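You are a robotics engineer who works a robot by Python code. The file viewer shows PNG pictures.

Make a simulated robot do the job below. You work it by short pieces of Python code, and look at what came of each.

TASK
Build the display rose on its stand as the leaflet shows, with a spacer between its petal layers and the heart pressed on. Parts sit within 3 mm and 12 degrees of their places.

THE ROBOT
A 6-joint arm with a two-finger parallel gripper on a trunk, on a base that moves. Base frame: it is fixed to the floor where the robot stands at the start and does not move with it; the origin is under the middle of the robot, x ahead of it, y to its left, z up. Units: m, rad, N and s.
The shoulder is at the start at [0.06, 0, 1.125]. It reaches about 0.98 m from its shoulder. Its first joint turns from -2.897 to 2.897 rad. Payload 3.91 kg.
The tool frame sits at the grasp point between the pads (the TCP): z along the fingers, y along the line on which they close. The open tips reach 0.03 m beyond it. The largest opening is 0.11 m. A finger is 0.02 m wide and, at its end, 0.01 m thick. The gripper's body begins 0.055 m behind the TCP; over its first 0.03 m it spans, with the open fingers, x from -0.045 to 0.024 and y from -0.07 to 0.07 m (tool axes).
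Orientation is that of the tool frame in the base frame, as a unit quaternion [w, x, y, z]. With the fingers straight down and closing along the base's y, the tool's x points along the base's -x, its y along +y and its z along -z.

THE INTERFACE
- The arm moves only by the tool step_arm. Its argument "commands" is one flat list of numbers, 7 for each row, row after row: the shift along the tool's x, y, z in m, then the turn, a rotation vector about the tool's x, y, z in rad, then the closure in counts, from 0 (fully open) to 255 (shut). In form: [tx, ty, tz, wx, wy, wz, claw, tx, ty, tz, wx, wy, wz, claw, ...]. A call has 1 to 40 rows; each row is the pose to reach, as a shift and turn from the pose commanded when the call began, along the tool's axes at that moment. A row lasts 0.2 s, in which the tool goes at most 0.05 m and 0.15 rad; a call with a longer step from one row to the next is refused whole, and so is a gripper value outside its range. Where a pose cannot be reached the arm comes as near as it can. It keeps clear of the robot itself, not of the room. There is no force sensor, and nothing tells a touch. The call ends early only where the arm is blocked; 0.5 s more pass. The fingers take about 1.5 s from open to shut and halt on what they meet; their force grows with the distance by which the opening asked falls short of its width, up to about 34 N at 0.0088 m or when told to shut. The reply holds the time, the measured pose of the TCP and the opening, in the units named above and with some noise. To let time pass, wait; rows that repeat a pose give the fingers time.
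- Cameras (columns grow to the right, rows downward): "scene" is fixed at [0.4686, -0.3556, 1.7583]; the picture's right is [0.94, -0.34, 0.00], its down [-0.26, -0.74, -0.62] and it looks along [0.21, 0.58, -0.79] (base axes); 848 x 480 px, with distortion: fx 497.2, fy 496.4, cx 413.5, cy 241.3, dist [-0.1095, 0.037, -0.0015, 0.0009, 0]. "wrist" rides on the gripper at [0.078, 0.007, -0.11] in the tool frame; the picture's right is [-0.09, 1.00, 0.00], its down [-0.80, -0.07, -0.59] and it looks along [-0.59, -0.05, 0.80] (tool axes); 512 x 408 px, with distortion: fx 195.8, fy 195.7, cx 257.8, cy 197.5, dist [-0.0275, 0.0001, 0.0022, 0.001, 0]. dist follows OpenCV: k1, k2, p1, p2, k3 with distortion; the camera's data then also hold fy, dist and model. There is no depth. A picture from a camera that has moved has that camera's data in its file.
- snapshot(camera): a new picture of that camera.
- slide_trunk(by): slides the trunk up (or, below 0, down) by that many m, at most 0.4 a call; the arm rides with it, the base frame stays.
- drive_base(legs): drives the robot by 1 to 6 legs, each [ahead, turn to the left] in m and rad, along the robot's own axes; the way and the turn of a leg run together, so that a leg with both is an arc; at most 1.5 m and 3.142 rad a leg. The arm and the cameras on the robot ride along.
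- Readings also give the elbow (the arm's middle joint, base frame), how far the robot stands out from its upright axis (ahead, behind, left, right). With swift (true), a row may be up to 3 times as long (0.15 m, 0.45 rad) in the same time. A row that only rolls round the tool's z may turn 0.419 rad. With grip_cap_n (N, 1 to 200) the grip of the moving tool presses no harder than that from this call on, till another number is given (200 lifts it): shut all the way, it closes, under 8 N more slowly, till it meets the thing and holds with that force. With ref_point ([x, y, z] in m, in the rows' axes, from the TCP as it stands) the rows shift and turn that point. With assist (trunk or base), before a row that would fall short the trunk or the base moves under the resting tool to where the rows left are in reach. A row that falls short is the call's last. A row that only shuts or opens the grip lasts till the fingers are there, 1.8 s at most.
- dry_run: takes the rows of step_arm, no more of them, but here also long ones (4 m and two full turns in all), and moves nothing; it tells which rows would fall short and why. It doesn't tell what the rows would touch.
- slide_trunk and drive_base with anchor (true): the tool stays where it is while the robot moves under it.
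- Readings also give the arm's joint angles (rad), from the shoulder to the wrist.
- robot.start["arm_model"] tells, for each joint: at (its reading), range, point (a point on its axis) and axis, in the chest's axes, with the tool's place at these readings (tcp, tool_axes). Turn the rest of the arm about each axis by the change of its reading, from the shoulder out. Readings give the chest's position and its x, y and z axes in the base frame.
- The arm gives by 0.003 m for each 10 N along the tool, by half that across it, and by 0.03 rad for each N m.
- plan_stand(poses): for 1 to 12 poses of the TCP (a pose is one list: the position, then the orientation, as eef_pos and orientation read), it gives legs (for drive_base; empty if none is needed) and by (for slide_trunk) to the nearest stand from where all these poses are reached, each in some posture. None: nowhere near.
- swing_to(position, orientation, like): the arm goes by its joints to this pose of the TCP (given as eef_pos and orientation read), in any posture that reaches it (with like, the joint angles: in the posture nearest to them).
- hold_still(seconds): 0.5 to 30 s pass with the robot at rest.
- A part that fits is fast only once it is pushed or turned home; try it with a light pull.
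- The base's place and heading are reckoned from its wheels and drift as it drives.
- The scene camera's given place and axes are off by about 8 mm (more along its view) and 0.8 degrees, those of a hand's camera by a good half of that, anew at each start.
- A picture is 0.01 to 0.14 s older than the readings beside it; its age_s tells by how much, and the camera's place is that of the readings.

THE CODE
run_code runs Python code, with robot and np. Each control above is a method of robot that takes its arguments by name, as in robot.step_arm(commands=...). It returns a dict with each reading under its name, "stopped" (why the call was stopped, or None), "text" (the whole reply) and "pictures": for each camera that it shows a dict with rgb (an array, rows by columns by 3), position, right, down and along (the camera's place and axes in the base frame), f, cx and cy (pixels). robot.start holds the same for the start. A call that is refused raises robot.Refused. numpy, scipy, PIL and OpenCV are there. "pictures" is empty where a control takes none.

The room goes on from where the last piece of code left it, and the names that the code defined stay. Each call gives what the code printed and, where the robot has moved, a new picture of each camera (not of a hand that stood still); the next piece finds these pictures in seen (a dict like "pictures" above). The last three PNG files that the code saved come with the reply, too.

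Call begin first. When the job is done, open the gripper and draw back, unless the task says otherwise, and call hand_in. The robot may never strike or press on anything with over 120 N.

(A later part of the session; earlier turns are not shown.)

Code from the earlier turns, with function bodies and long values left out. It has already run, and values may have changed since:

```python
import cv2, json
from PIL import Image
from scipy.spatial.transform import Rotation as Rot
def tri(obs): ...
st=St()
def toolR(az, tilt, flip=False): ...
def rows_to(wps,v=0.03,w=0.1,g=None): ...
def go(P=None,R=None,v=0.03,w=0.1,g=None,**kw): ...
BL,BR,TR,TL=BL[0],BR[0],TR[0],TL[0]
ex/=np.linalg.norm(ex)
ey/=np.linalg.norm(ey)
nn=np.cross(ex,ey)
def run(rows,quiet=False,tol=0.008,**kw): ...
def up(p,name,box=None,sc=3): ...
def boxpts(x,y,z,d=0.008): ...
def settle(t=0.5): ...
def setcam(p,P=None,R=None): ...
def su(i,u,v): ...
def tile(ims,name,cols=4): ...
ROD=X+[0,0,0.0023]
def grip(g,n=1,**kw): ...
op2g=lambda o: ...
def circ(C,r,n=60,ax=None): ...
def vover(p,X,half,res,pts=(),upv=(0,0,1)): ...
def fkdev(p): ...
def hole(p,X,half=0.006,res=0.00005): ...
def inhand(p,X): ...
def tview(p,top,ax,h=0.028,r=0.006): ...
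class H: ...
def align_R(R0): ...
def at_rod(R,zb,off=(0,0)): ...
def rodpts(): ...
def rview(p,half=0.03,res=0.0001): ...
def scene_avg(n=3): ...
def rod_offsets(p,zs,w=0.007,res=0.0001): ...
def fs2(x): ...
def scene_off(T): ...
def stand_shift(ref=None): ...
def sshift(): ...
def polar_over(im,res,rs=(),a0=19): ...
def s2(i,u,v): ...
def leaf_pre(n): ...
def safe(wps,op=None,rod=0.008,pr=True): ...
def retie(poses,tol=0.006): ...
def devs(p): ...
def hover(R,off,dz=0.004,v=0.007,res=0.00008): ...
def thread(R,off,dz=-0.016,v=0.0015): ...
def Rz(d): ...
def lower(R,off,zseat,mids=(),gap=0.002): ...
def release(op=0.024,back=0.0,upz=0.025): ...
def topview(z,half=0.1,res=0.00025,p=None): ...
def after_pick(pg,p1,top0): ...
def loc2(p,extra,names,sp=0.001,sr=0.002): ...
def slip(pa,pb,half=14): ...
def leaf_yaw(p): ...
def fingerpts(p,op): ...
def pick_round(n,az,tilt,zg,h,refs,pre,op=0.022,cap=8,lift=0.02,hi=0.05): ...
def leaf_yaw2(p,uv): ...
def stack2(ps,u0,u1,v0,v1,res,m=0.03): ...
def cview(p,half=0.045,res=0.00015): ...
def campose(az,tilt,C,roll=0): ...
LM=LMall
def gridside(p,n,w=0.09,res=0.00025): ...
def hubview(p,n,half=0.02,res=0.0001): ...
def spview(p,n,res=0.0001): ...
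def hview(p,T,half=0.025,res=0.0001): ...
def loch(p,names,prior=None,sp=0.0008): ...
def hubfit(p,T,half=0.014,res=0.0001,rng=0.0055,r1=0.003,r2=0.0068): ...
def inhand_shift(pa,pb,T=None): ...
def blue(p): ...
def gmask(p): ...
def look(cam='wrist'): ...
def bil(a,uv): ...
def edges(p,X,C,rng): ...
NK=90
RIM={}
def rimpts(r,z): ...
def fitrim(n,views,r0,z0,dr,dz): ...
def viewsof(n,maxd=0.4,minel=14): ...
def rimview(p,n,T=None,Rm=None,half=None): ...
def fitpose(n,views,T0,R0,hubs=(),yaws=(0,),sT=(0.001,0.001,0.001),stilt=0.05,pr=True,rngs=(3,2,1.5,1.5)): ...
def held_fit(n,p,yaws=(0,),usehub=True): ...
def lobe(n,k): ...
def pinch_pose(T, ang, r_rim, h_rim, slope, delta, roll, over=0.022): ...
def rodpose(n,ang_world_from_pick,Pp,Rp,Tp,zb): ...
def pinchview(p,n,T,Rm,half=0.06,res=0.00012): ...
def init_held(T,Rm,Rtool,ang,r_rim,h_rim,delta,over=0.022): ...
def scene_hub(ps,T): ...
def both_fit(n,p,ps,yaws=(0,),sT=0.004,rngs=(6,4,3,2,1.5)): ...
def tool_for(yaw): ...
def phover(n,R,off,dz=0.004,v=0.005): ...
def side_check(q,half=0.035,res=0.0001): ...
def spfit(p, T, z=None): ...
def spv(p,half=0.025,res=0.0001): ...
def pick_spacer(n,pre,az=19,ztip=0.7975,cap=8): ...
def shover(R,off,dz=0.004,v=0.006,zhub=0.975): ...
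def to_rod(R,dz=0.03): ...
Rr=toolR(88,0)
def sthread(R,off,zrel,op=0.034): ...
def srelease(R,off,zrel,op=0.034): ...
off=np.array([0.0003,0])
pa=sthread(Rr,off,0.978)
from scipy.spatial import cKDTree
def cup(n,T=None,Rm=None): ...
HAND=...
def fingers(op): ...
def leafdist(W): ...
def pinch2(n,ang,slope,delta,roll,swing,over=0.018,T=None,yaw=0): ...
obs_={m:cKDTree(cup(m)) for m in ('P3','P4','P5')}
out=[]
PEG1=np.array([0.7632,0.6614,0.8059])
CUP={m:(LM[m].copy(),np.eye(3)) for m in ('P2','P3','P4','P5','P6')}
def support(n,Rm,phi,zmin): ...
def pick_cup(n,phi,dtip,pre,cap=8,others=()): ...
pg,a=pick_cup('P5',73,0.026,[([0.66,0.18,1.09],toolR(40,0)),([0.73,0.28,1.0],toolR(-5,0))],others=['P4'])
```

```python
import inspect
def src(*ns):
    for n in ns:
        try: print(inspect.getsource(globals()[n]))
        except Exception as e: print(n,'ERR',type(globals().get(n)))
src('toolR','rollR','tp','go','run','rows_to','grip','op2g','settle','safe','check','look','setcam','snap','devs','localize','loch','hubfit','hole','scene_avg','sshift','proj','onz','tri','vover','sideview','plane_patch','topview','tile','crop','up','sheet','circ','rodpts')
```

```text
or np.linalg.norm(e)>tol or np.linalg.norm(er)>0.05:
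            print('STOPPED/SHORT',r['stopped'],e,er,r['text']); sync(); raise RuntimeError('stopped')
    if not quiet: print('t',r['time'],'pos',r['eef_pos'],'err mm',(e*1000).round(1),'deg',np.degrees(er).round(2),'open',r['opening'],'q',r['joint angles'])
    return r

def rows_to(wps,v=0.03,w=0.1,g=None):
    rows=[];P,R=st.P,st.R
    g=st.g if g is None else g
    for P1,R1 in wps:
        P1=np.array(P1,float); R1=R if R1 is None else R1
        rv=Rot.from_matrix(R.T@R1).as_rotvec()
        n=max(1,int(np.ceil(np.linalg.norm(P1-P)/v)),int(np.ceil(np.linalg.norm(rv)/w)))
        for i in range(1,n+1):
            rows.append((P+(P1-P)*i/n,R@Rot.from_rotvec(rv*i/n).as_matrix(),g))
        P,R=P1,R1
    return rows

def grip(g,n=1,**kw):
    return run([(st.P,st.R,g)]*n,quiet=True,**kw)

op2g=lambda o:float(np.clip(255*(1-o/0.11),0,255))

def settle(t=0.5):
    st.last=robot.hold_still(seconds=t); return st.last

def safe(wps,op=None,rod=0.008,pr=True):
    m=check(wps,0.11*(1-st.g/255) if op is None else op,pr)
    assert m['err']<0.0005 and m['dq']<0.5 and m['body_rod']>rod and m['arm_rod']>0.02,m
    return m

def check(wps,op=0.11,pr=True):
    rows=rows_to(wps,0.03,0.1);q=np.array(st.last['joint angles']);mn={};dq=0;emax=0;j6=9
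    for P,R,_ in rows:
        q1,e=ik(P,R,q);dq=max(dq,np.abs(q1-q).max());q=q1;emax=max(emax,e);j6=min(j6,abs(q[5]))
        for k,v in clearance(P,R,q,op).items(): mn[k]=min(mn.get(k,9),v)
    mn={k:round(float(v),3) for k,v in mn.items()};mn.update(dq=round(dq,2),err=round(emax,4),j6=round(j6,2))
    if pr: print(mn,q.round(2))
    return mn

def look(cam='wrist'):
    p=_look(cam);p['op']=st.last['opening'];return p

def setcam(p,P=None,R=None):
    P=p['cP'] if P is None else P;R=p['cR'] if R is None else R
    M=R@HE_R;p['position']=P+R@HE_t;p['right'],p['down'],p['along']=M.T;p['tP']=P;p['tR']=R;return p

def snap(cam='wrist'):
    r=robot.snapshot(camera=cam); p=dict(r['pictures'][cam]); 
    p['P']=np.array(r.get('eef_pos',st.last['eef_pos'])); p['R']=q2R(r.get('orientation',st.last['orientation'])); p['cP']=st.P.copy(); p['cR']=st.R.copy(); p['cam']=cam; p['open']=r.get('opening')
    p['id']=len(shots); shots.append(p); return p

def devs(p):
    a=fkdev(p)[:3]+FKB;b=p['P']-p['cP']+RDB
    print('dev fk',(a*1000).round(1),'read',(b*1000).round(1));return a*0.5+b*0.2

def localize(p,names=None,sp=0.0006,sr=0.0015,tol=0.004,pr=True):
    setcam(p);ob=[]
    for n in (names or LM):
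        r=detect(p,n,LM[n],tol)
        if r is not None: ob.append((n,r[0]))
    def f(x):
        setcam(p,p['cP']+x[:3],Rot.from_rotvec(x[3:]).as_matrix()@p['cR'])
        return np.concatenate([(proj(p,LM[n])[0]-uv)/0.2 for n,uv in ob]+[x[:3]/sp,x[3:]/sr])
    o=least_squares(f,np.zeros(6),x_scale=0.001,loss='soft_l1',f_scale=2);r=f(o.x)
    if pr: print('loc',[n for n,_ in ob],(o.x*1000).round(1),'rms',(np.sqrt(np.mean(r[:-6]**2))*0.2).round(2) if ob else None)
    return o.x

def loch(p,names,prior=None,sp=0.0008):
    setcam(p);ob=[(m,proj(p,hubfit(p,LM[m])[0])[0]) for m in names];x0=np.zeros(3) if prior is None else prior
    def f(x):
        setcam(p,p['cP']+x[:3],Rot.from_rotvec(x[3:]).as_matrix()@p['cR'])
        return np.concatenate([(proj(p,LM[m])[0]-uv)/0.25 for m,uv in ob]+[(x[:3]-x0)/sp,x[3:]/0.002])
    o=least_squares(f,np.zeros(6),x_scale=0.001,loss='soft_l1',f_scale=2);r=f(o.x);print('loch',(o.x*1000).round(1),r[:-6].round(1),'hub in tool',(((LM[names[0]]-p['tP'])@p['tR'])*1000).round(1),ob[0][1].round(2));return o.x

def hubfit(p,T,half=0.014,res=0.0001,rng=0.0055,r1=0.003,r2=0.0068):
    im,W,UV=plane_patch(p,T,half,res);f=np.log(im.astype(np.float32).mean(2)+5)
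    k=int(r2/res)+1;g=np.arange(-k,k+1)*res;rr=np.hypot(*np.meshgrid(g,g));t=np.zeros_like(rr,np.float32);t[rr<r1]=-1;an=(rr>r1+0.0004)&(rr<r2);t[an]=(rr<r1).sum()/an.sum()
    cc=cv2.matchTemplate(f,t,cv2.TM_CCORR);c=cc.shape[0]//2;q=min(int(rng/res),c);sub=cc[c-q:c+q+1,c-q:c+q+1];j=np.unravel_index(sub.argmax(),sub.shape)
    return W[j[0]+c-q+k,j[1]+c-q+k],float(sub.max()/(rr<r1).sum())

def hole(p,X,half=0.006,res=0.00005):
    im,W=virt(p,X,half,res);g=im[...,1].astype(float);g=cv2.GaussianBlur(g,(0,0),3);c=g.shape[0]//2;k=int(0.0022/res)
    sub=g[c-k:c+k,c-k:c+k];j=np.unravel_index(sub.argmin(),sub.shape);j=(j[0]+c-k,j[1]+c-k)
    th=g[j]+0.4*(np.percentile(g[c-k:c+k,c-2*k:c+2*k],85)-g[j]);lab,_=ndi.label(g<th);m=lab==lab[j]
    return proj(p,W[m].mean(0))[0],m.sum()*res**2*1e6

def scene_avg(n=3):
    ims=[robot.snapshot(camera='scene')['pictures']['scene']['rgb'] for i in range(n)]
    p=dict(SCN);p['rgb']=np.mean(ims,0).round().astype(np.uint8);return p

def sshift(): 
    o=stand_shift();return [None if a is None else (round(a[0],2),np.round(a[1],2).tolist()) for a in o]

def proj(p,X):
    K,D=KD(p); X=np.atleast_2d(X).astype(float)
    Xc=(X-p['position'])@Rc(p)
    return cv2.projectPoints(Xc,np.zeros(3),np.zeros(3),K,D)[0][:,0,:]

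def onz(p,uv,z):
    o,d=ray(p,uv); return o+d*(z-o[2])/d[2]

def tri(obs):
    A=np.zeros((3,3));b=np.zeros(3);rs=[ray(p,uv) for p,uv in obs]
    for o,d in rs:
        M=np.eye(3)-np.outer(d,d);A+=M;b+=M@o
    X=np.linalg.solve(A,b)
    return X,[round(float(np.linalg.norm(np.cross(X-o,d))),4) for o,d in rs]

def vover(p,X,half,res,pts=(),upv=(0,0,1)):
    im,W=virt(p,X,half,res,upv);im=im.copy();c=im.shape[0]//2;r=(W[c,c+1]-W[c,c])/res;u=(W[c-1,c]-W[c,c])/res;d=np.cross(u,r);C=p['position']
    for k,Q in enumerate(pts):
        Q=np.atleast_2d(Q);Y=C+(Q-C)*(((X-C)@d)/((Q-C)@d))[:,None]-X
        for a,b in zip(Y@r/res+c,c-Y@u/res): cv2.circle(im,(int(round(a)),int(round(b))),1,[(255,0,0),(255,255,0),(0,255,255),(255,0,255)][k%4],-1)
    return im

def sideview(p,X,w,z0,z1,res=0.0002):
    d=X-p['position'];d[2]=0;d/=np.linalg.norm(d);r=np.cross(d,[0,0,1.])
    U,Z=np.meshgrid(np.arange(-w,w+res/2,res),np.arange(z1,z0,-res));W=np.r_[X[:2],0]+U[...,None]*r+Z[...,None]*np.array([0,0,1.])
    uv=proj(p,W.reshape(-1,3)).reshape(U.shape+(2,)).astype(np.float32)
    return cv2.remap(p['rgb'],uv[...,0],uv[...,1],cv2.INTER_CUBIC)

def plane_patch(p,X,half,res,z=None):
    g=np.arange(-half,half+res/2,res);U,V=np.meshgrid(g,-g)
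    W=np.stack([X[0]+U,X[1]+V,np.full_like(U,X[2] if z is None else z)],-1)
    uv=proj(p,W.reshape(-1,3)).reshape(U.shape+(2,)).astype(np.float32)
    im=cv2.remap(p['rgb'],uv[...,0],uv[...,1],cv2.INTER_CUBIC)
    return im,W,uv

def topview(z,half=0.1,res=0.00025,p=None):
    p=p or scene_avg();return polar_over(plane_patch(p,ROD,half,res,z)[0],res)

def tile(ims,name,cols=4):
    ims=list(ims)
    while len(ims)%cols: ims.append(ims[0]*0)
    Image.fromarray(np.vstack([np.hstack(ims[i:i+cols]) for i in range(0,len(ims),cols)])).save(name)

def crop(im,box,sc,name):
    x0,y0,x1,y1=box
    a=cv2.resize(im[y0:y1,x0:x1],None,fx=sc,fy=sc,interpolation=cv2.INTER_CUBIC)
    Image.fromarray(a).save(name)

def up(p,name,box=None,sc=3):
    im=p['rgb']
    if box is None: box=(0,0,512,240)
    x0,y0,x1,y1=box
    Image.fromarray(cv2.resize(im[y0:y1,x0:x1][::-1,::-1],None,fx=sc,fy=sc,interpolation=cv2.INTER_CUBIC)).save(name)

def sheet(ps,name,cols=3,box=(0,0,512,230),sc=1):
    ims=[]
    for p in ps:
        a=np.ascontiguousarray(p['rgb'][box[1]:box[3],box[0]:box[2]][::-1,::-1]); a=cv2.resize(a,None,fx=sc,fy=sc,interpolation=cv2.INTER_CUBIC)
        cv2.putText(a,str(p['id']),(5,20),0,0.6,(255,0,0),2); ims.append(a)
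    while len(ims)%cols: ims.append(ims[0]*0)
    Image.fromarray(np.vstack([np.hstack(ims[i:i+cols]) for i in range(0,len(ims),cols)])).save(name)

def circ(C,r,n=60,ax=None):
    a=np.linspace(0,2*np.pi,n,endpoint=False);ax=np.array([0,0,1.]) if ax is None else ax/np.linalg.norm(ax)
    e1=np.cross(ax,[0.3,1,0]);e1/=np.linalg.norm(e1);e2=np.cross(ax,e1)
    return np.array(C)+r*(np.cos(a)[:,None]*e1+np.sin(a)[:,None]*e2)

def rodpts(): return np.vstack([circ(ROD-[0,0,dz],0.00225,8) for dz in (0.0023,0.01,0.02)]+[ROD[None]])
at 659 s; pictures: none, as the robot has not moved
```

```python
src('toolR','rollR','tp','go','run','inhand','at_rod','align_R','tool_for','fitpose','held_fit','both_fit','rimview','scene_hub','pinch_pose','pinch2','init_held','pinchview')
up(pg,'a.png',(0,0,512,408),2)
Image.fromarray(cv2.resize(scene_avg()['rgb'],None,fx=1.8,fy=1.8,interpolation=cv2.INTER_CUBIC)).save('b.png')
```

```text
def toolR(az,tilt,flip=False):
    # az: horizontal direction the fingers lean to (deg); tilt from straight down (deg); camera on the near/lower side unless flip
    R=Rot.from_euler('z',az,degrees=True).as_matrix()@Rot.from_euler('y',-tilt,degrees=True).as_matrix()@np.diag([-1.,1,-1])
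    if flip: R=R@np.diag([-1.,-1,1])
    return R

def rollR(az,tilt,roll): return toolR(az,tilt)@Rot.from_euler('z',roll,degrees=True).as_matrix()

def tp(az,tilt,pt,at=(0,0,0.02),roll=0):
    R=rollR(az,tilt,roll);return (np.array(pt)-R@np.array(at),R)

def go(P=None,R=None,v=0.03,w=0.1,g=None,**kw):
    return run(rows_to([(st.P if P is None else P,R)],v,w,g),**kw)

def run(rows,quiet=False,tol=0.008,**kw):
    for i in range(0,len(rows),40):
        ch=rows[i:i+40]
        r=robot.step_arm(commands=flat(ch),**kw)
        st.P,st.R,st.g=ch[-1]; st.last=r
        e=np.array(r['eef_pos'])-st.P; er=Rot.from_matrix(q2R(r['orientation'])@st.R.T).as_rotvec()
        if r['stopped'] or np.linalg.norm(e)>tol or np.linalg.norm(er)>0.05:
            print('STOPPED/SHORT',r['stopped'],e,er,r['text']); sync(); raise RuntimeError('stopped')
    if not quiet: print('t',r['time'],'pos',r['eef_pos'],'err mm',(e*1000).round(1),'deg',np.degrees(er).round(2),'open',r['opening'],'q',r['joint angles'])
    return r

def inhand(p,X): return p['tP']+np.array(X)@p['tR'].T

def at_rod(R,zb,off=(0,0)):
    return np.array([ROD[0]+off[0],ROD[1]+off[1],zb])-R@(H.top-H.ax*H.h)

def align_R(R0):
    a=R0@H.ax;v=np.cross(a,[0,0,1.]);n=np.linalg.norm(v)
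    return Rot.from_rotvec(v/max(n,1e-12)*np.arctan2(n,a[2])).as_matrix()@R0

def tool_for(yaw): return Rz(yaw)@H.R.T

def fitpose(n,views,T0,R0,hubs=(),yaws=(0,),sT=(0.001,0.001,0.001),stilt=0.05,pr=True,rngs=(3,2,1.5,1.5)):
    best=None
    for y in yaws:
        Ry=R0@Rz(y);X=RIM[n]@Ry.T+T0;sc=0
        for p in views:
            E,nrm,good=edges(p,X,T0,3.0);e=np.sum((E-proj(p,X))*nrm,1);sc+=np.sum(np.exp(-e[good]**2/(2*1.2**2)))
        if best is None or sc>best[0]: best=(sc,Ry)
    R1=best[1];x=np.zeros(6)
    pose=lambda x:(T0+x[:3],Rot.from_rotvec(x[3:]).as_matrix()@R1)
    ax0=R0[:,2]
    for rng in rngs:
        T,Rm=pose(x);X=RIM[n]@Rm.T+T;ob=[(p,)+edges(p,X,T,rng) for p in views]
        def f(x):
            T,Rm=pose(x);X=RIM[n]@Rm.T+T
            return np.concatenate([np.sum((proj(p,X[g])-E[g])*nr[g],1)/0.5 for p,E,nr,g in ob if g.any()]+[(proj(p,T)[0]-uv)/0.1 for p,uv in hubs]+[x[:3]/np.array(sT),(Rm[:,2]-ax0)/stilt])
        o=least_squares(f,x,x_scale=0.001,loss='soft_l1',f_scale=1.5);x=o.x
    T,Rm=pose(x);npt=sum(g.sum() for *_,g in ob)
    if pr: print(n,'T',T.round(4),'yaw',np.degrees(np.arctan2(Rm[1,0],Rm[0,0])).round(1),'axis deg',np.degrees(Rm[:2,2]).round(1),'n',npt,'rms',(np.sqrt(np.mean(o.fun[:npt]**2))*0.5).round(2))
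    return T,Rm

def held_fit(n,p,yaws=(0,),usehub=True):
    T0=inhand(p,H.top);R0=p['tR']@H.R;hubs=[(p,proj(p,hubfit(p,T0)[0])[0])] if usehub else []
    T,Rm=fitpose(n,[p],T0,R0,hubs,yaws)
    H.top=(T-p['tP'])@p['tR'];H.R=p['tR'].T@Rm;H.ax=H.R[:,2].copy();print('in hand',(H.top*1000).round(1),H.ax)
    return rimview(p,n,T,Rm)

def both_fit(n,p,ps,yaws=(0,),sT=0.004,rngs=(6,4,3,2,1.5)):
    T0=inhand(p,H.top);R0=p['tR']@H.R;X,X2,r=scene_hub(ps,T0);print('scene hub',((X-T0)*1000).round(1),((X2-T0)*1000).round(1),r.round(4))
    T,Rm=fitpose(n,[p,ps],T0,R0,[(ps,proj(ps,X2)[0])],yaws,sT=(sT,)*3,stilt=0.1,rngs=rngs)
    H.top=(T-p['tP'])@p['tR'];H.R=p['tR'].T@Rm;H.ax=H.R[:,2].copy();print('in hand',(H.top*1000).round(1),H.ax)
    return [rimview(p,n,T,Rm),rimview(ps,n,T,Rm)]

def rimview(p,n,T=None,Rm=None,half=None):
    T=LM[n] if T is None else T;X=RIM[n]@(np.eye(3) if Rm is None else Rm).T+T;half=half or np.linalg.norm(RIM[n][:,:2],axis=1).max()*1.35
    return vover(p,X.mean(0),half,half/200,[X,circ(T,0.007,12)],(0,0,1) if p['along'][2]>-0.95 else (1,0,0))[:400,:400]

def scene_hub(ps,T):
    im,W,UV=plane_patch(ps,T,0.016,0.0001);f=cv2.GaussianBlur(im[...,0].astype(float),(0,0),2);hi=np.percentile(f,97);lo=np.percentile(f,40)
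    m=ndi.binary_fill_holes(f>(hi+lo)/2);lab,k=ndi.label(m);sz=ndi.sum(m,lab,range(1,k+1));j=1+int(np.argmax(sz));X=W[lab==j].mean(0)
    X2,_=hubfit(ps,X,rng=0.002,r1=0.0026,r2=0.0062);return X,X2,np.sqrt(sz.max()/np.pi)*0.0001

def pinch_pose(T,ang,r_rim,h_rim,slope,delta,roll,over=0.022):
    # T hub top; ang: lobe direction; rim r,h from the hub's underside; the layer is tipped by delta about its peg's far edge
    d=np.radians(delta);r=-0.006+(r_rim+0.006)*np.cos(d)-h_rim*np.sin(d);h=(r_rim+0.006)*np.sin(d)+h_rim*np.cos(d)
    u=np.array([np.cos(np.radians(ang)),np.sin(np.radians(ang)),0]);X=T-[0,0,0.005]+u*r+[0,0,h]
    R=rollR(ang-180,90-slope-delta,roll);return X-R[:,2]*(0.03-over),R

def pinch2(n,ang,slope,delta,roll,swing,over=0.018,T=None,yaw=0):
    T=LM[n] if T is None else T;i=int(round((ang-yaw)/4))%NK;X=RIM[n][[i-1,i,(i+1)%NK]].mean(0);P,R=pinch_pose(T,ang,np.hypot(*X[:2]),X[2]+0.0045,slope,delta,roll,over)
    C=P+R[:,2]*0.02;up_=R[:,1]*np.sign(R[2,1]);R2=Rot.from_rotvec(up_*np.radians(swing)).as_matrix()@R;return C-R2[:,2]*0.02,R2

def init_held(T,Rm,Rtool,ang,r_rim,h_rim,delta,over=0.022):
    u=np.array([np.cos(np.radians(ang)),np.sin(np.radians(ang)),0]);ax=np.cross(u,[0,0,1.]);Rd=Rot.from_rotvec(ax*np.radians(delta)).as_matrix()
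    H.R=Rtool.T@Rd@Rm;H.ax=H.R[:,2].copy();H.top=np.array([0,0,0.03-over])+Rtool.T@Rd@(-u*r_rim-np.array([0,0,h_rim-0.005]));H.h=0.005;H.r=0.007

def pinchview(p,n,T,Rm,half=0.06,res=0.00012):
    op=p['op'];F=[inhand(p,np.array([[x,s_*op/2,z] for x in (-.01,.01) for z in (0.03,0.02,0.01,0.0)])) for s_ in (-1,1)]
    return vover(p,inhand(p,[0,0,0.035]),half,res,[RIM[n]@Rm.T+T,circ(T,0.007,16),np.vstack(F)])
at 659 s; pictures: a.png, b.png
```

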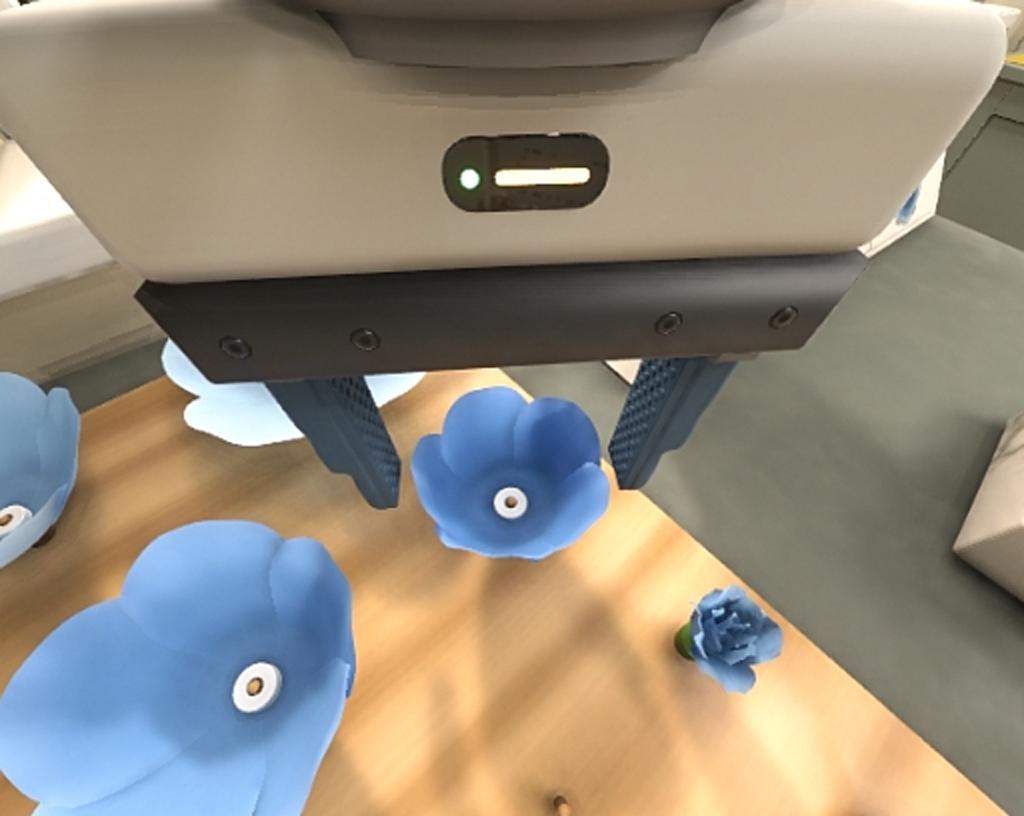

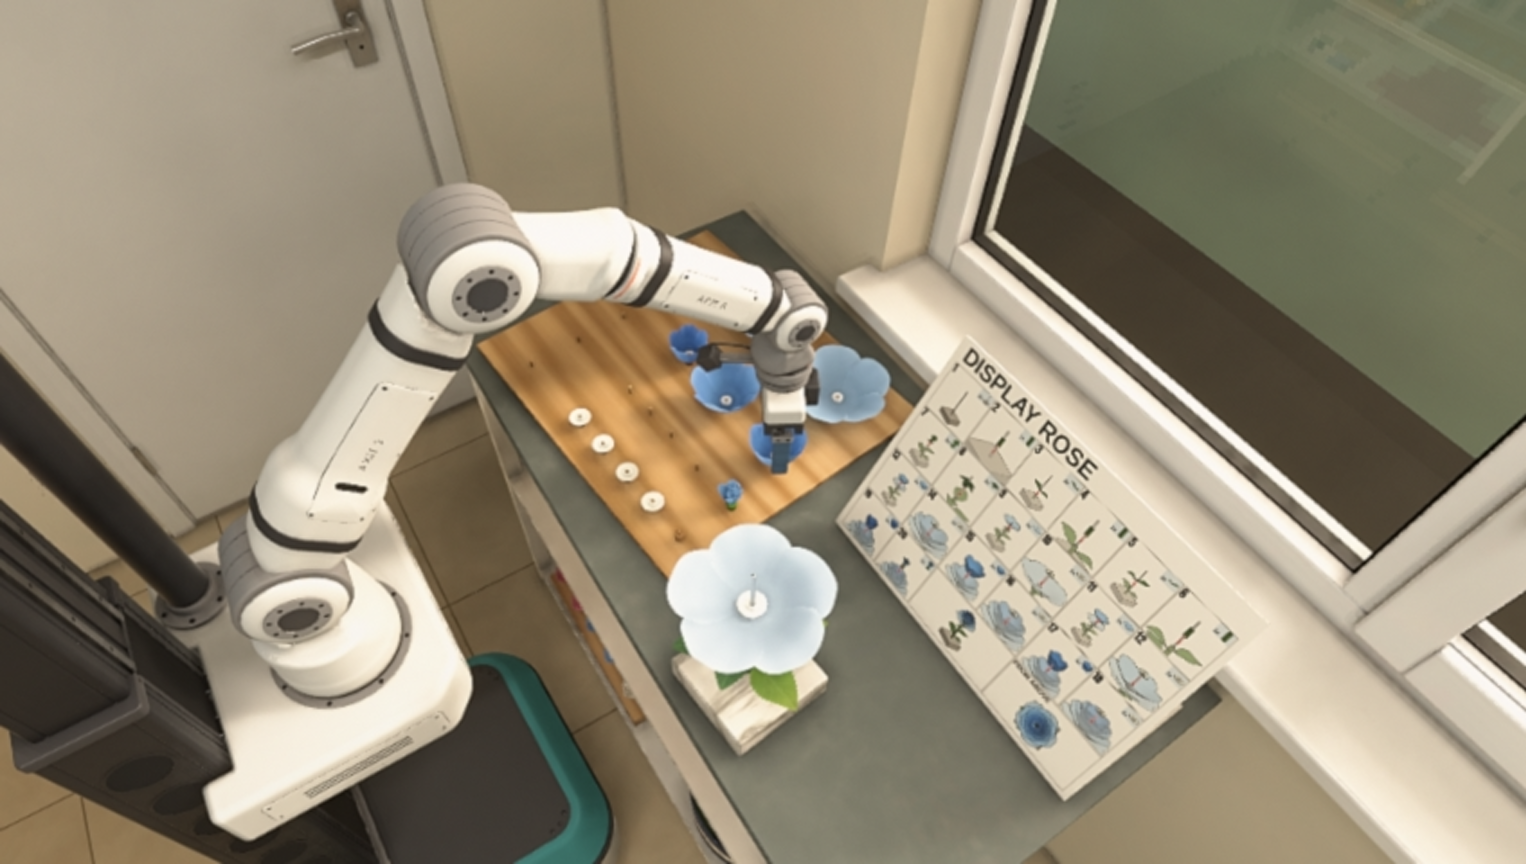

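```python
a0=rimview(pg,'P5',inhand(pg,H.top),pg['tR']@H.R)
for o in (0.078,0.074,0.070):
    r=grip(op2g(o),grip_cap_n=7);print(o,r['opening'])
r=grip(255,grip_cap_n=7);r=settle(0.6);print(r['opening'])
p1=look();setcam(p1,p1['cP']+(pg['tP']-pg['cP']),pg['tR']);a1=held_fit('P5',p1)
go(st.P+[0,0,0.004],v=0.001,quiet=True);settle();p2=look();setcam(p2,p2['cP']+(pg['tP']-pg['cP']),pg['tR']);a2=held_fit('P5',p2);print(st.last['opening'])
tile([a0,a1,a2],'a.png',3)
```

```text
0.078 0.0781
0.074 0.0743
0.07 0.0714
0.0702
P5 T [0.7588 0.2916 0.8059] yaw 0.5 axis deg [ 0.2 -0.4] n 64 rms 0.43
in hand [-0.4 -1.3 56.6] [-0.0059 -0.0059 -1.    ]
P5 T [0.7588 0.2916 0.8099] yaw 0.6 axis deg [ 0.3 -0.5] n 64 rms 0.41
in hand [-0.4 -1.3 56.6] [-0.0076 -0.0074 -0.9999]
0.0702
at 664 s; pictures: scene, wrist, a.png
```

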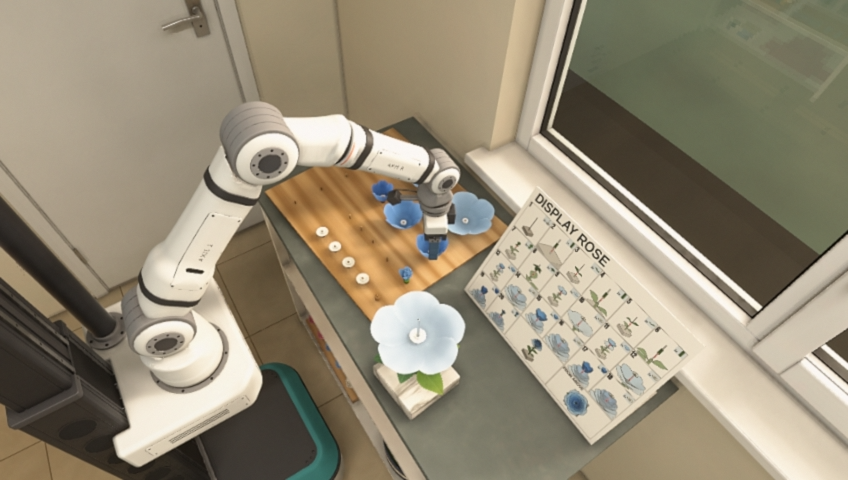

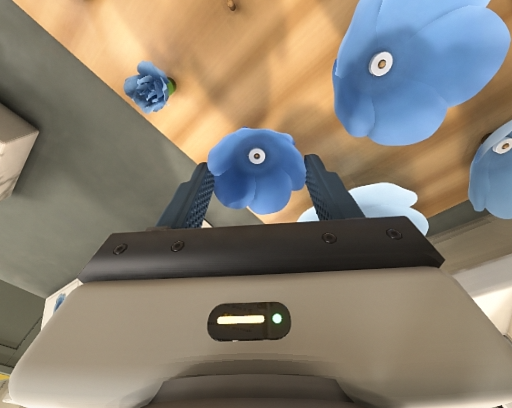

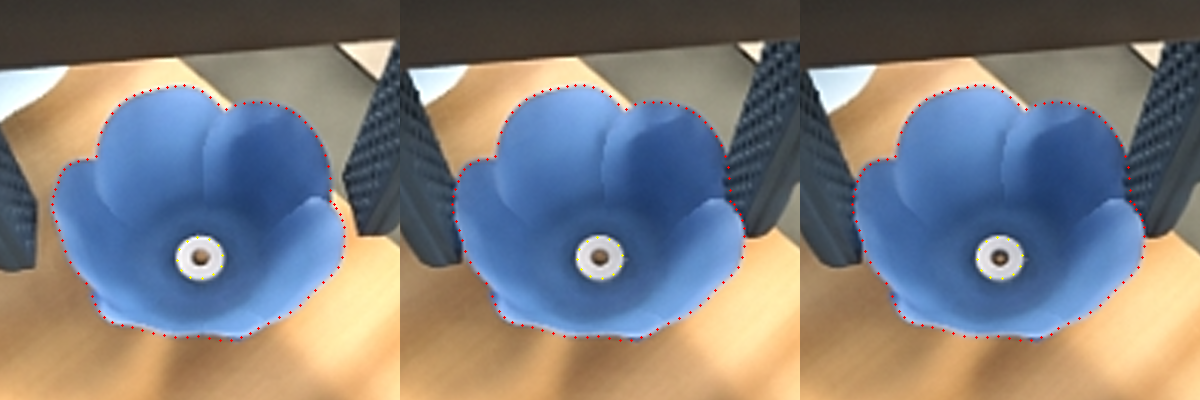

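```python
go(st.P+[0,0,0.010],v=0.002,quiet=True);go(st.P+[0,0,0.05],v=0.01,quiet=True);settle(2.0);p3=setcam(look());a3=held_fit('P5',p3);print(st.last['opening'])
R=toolR(10,0);Pk=PEG1-R@H.top
wps=[(np.r_[st.P[:2],0.97],st.R),(Pk+[0,0,0.11],R),(Pk+[0,0,0.03],R)]
safe(wps+[(Pk,R)])
run(rows_to(wps,0.015,0.08),quiet=True);settle(1.0);p4=look();d=devs(p4);x=loch(p4,['P3','P6'],d);a4=held_fit('P5',p4)
tile([a3,a4],'a.png',2);up(p4,'b.png',(0,0,512,240),2)
```

```text
P5 T [0.759  0.2908 0.8712] yaw -0.3 axis deg [-0.2 -0.6] n 56 rms 0.46
in hand [-0.5 -1.3 56. ] [ 0.0006 -0.0107 -0.9999]
0.0702
{'body_rod': 0.246, 'body_z': 0.917, 'fing_rod': 0.292, 'fing_z': 0.832, 'arm_rod': 0.247, 'dq': np.float64(0.23), 'err': np.float64(0.0), 'j6': np.float64(1.07)} [-0.43  1.08  0.    0.75 -0.    1.31  0.5 ]
dev fk [-0.2  0.3  0.2] read [-0.8  0.5 -1.2]
loch [-0.6  0.  -1.4  0.8  1.3  0.4] [ 0.4 -1.4 -0.3  0.5] hub in tool [ -42.9 -164.3   84.9] [124.38 189.79]
P5 T [0.7626 0.6614 0.8341] yaw 27.2 axis deg [ 0.6 -0. ] n 62 rms 0.37
in hand [-0.5 -1.4 56.4] [-0.0095 -0.0016 -1.    ]
at 677 s; pictures: scene, wrist, a.png, b.png
```

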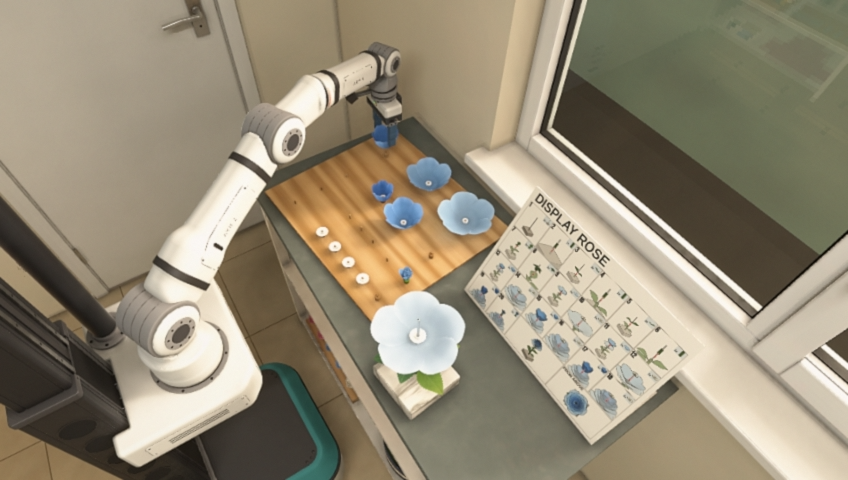

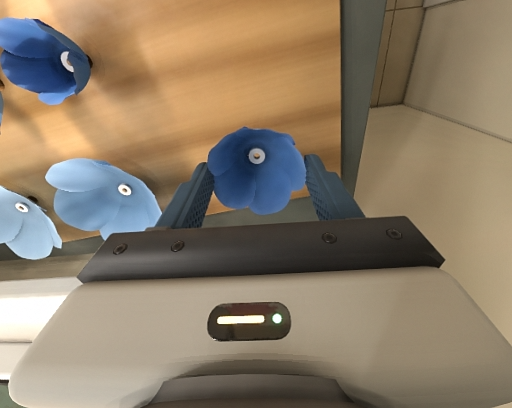

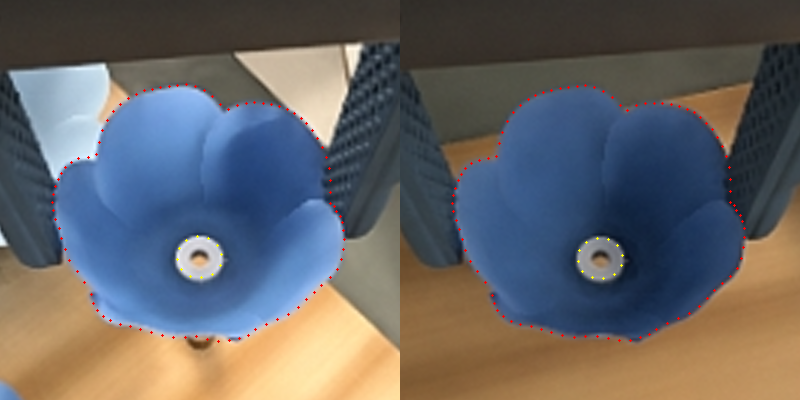

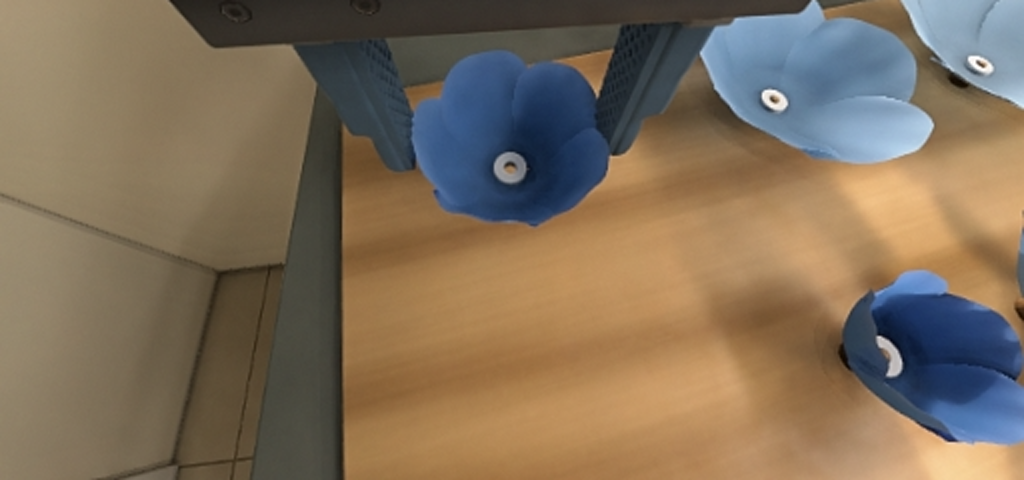

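```python
Ps=[]
for d_ in (R@np.array([0,-0.045,0])+[0,0,0.03],R@np.array([-0.035,0,0])+[0,0,0.035]):
    safe([(Pk+d_,R)],pr=False);go(Pk+d_,R,v=0.01,quiet=True);settle(1.0);p=look();d=devs(p);setcam(p,p['cP']+d,p['cR']);Ps.append(p)
def pegview(p,X=PEG1): return vover(p,X-[0,0,0.005],0.016,0.00008,[np.vstack([circ(X+[0,0,0.002],0.002,8),circ(X-[0,0,0.0055],0.006,16),circ(np.r_[X[:2],0.7875],0.006,16)])])
tile([pegview(p) for p in Ps],'a.png',2)
```

```text
dev fk [-0.8  0.8  0.5] read [-0.4  1.6  0.5]
Traceback (most recent call last):
  File "code103", line 3, in <module>
    safe([(Pk+d_,R)],pr=False);go(Pk+d_,R,v=0.01,quiet=True);settle(1.0);p=look();d=devs(p);setcam(p,p['cP']+d,p['cR']);Ps.append(p)
    ~~~~^^^^^^^^^^^^^^^^^^^^^^
  File "code37", line 4, in safe
    assert m['err']<0.0005 and m['dq']<0.5 and m['body_rod']>rod and m['arm_rod']>0.02,m
           ^^^^^^^^^^^^^^^^^^^^^^^^^^^^^^^^^^^^^^^^^^^^^^^^^^^^^^^^^^^^^^^^^^^^^^^^^^^
AssertionError: {'body_rod': 0.577, 'body_z': 0.949, 'fing_rod': 0.63, 'fing_z': 0.864, 'arm_rod': 0.348, 'dq': np.float64(0.45), 'err': np.float64(0.0053), 'j6': np.float64(1.41)}
at 680 s; pictures: scene, wrist
```

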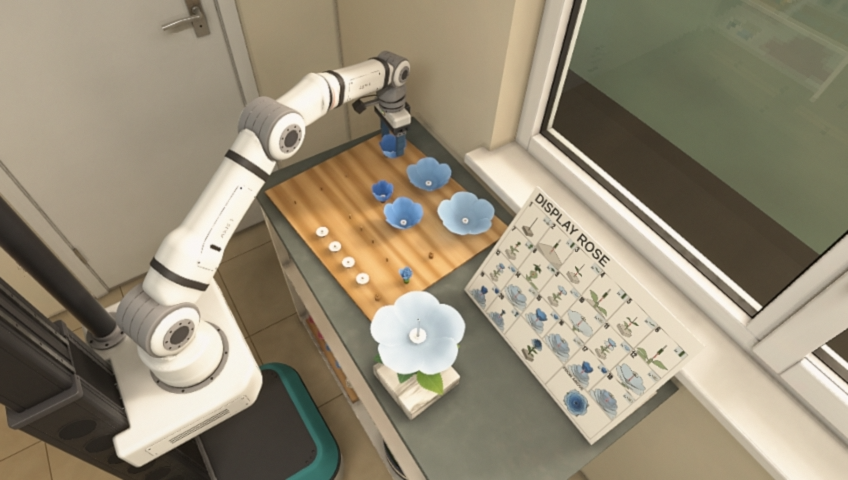

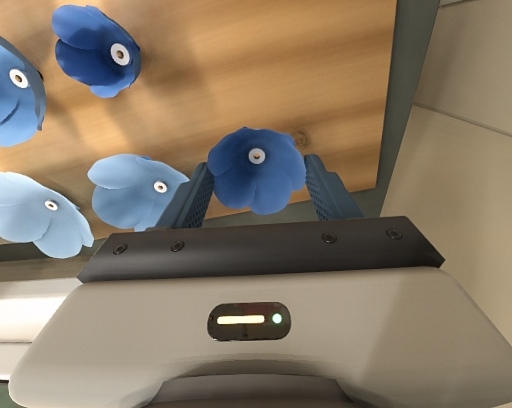

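```python
def pegview(p,X=PEG1): return vover(p,X-[0,0,0.005],0.016,0.00008,[np.vstack([circ(X+[0,0,0.002],0.002,8),circ(X-[0,0,0.0055],0.006,16),circ(np.r_[X[:2],0.7875],0.006,16)])])
p=Ps[0];x=loch(p,['P3','P6','P4'],devs(p));a=pegview(p)
d_=R@np.array([0.0,-0.05,0])+[0,0,0.014];go(Pk+d_,R,v=0.005,quiet=True);settle(1.0);p=look();x=loch(p,['P3','P6','P4'],devs(p));Ps.append(p)
tile([a,pegview(p),vover(p,PEG1-[0,0,0.005],0.016,0.00008)],'a.png',3)
```

```text
dev fk [-0.8  0.8  0.5] read [-0.4  1.6  0.5]
loch [-0.9  1.  -0.7 -0.1  0.3 -1.4] [-0.4 -1.1  0.9  0.2 -0.5  0.2] hub in tool [ -43.3 -120.1   85.8] [160.09 187.02]
dev fk [-0.6 -0.6  0.2] read [-1.5 -0.6 -0.6]
loch [-0.2 -3.8 -6.3  9.  -2.2 28.2] [ -8.2   0.3  -0.5 -27.2   3.1   4. ] hub in tool [ -39.8 -112.1   63.4] [159.66 194.78]
at 682 s; pictures: scene, wrist, a.png
```

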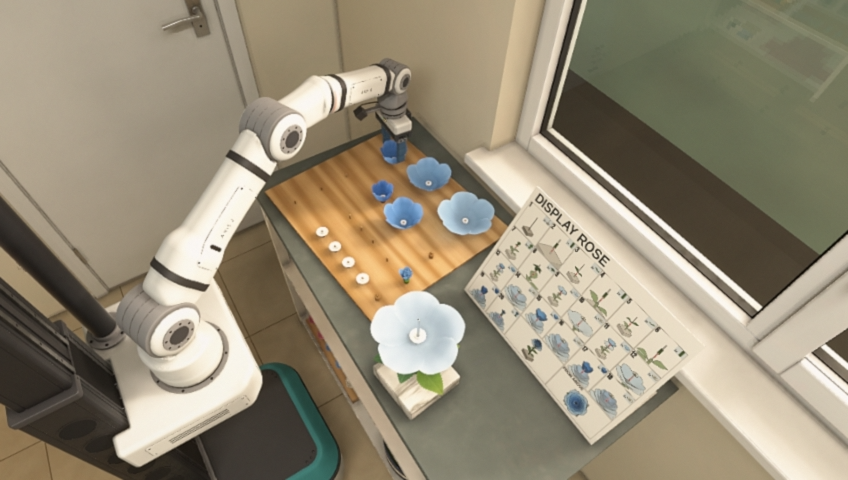

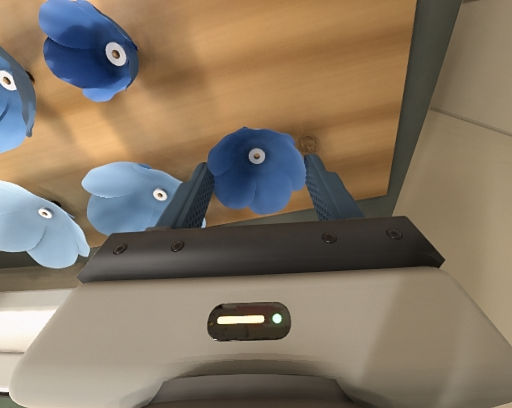

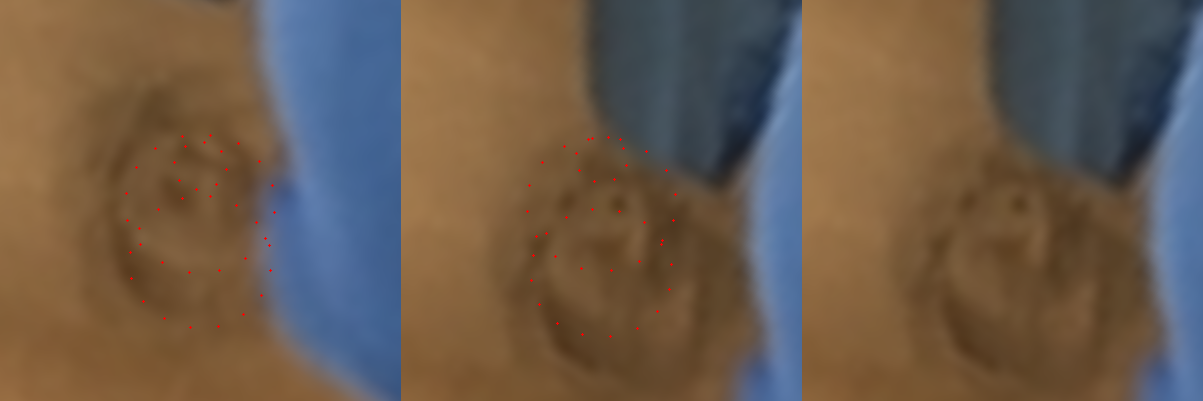

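```python
def enh(im):
    f=im.astype(np.float32);lo,hi=np.percentile(f[...,0],[35,99]);return np.clip((f-lo*0.8)/(hi-lo*0.8)*255,0,255).astype(np.uint8)
out=[]
for p in Ps:
    x=loch(p,['P3','P6'],devs(p));a=pegview(p);b=vover(p,PEG1-[0,0,0.005],0.016,0.00008);g=b[...,0].astype(float);g=np.clip((g-85)/(150-85)*255,0,255).astype(np.uint8);g=np.dstack([g]*3);g[(a!=b).any(2)]=(255,0,0);out+=[a,g]
tile(out,'a.png',4)
```

```text
dev fk [-0.8  0.8  0.5] read [-0.4  1.6  0.5]
loch [-0.9  0.8 -0.9  0.8  0.  -1.3] [-0.5 -0.6  0.4  0.2] hub in tool [ -43.3 -120.    85.5] [160.09 187.02]
dev fk [-0.6 -0.6  0.2] read [-1.5 -0.6 -0.6]
loch [-1.2 -0.4 -1.   0.6  0.1 -1.1] [-0.3 -0.5  0.3  0. ] hub in tool [ -43.7 -113.9   69.5] [159.66 194.78]
at 682 s; pictures: a.png
```

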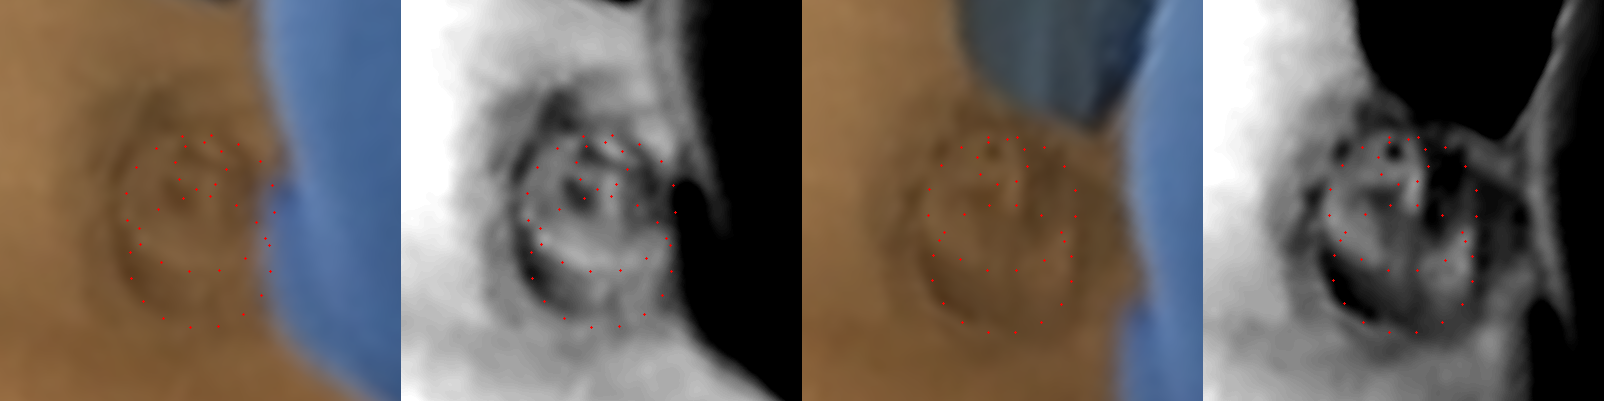

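```python
PK=PEG1+R@np.array([0,0.0005,0]);Pk=PK-R@H.top
go(Pk+R@np.array([0.0,-0.05,0])+[0,0,0.02],R,v=0.005,quiet=True);go(Pk+[0,0,0.02],R,v=0.008,quiet=True);go(Pk+[0,0,0.013]+[0.0008,0,0.001],R,v=0.003,quiet=True);settle(1.0)
p=look();x=loch(p,['P3'],devs(p));a=held_fit('P5',p);print((inhand(p,H.top)-PK)*1000)
def hubv(p,half=0.012): return vover(p,inhand(p,H.top),half,half/200,[],-p['tR'][:,0])[:400,:400]
tile([a,hubv(p)],'a.png',2)
```

```text
dev fk [-0.1  0.3  0.3] read [0.2 0.  0.4]
loch [-0.8  0.4 -0.6  0.8  0.6 -0.6] [ 0.1 -0.4] hub in tool [ -42.4 -165.    70.2] [116.54 196.45]
P5 T [0.7629 0.6623 0.8194] yaw 27.2 axis deg [ 0.8 -0. ] n 62 rms 0.35
in hand [-0.3 -1.4 56.3] [-0.0126 -0.0015 -0.9999]
[-0.2139  0.3773 13.5115]
at 686 s; pictures: scene, wrist, a.png
```

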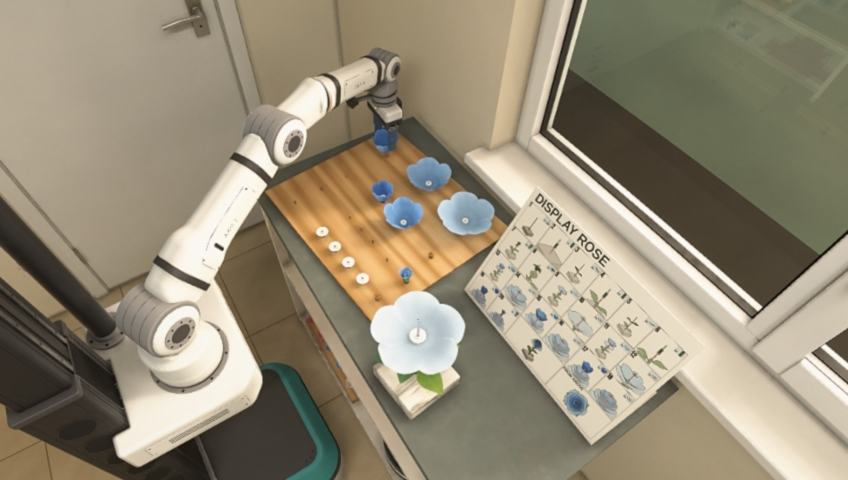

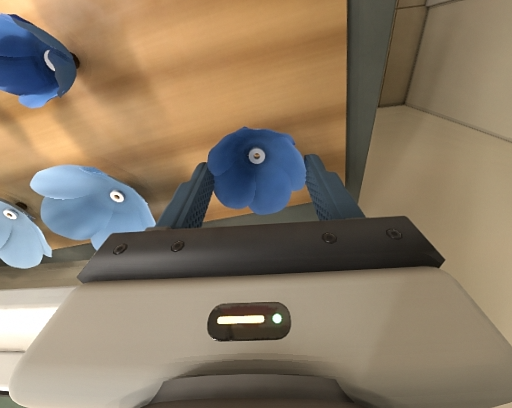

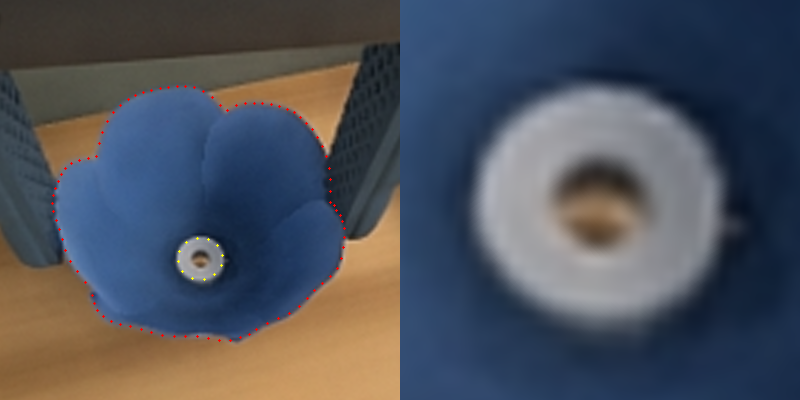

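```python
ims=[];P0=st.P+[0.0001,-0.0003,0]
for dz in (0.006,0.009,0.0125):
    go(P0-[0,0,dz],R,v=0.001,quiet=True);settle(0.6);p=look();x=loch(p,['P3'],devs(p));a=held_fit('P5',p);print(((inhand(p,H.top)-PK)*1000).round(1),st.last['opening']);ims.append(hubv(p))
    if abs(H.top[2]-0.0563)>0.0012 or abs(H.ax[0])>0.04: break
tile(ims,'a.png',3)
```

```text
dev fk [0.4 0.2 0. ] read [ 0.3  0.7 -0. ]
loch [-0.5  0.4 -0.7  0.7  0.6 -0.6] [ 0.1 -0.4] hub in tool [ -42.  -164.7   64. ] [113.55 199.39]
P5 T [0.7633 0.662  0.8132] yaw 27.2 axis deg [ 0.8 -0.1] n 62 rms 0.33
in hand [-0.3 -1.3 56.4] [-0.0125 -0.0027 -0.9999]
[0.2 0.1 7.3] 0.0702
dev fk [ 0.1 -0.1  0.5] read [-0.9  0.5 -0. ]
loch [-0.7  0.3 -0.5  0.8  0.5 -0.4] [ 0.1 -0.4] hub in tool [ -42.2 -164.7   61.3] [112.15 201.03]
P5 T [0.7635 0.662  0.8102] yaw 27.2 axis deg [ 0.2 -0.2] n 62 rms 0.38
in hand [-0.7 -1.3 56.6] [-0.0023 -0.0026 -1.    ]
[0.4 0.1 4.3] 0.0702
dev fk [0.6 0.3 0.9] read [-1.2  0.8  0.1]
loch [-0.5  0.6 -0.4  0.8  0.5 -0.4] [ 0.2 -0.4] hub in tool [ -42.  -164.9   57.9] [109.97 202.73]
P5 T [0.7637 0.6623 0.8069] yaw 27.1 axis deg [ 0.1 -0. ] n 62 rms 0.4
in hand [-0.7 -1.4 56.6] [-0.0013 -0.0002 -1.    ]
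[0.6 0.4 1. ] 0.0702
at 692 s; pictures: scene, wrist, a.png
```

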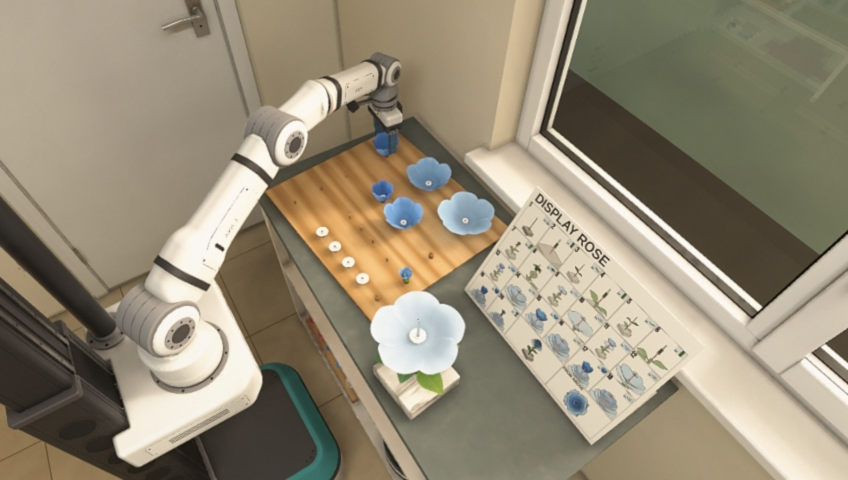

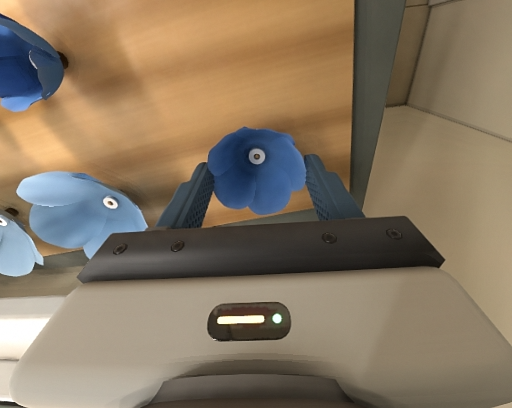

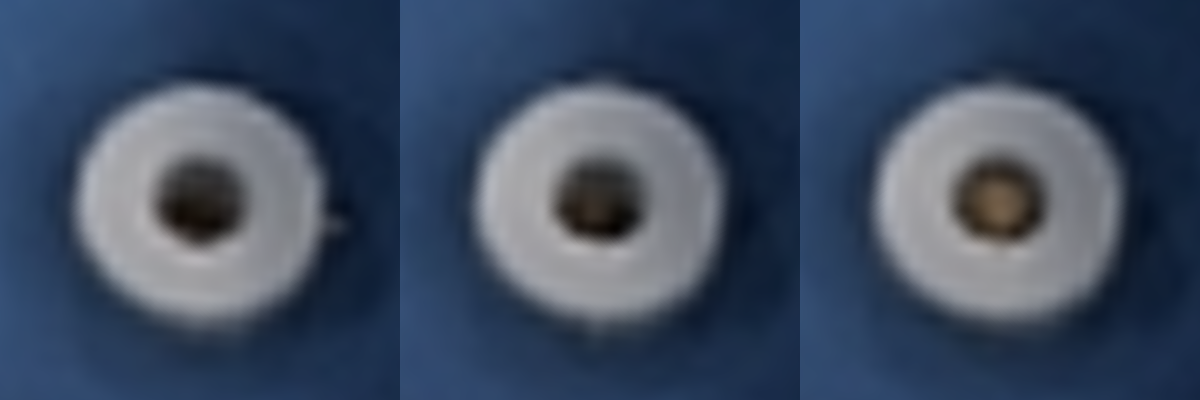

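```python
go(st.P-[0.0003,0,0.0008],R,v=0.001,quiet=True);settle(0.5)
grip(op2g(0.074));grip(op2g(0.084));settle(0.6);p=look();x=loch(p,['P3'],devs(p));a=held_fit('P5',p)
CUP['P5']=(inhand(p,H.top),p['tR']@H.R);LM['P5']=CUP['P5'][0].copy();P5cmd=(st.P.copy(),st.R.copy());print(CUP['P5'])
safe([(st.P+[0,0,0.03],R),(st.P+[-0.03,-0.03,0.09],R)]);go(st.P+[0,0,0.03],v=0.005,quiet=True);go(st.P+[-0.03,-0.03,0.06],v=0.02,quiet=True);settle()
tile([a,hubv(p)],'a.png',2)
```

```text
dev fk [0.4 0.8 1.1] read [-0.2  1.6 -1.2]
loch [-0.5  1.1 -0.7  1.   0.6 -0.4] [ 0.2 -0.4] hub in tool [ -42.1 -165.5   56.7] [108.9  203.56]
P5 T [0.763  0.6628 0.8056] yaw 26.5 axis deg [0.8 0.3] n 79 rms 0.41
in hand [-0.3 -1.3 56.7] [-0.0137  0.0037 -0.9999]
(array([0.763 , 0.6628, 0.8056]), array([[ 0.8948, -0.4463,  0.0135],
       [ 0.4463,  0.8949,  0.005 ],
       [-0.0143,  0.0016,  0.9999]]))
{'body_rod': 0.56, 'body_z': 0.933, 'fing_rod': 0.57, 'fing_z': 0.848, 'arm_rod': 0.356, 'dq': np.float64(0.1), 'err': np.float64(0.0), 'j6': np.float64(1.34)} [-0.43  0.86  0.    0.94  0.    1.34  0.49]
at 698 s; pictures: scene, wrist, a.png
```

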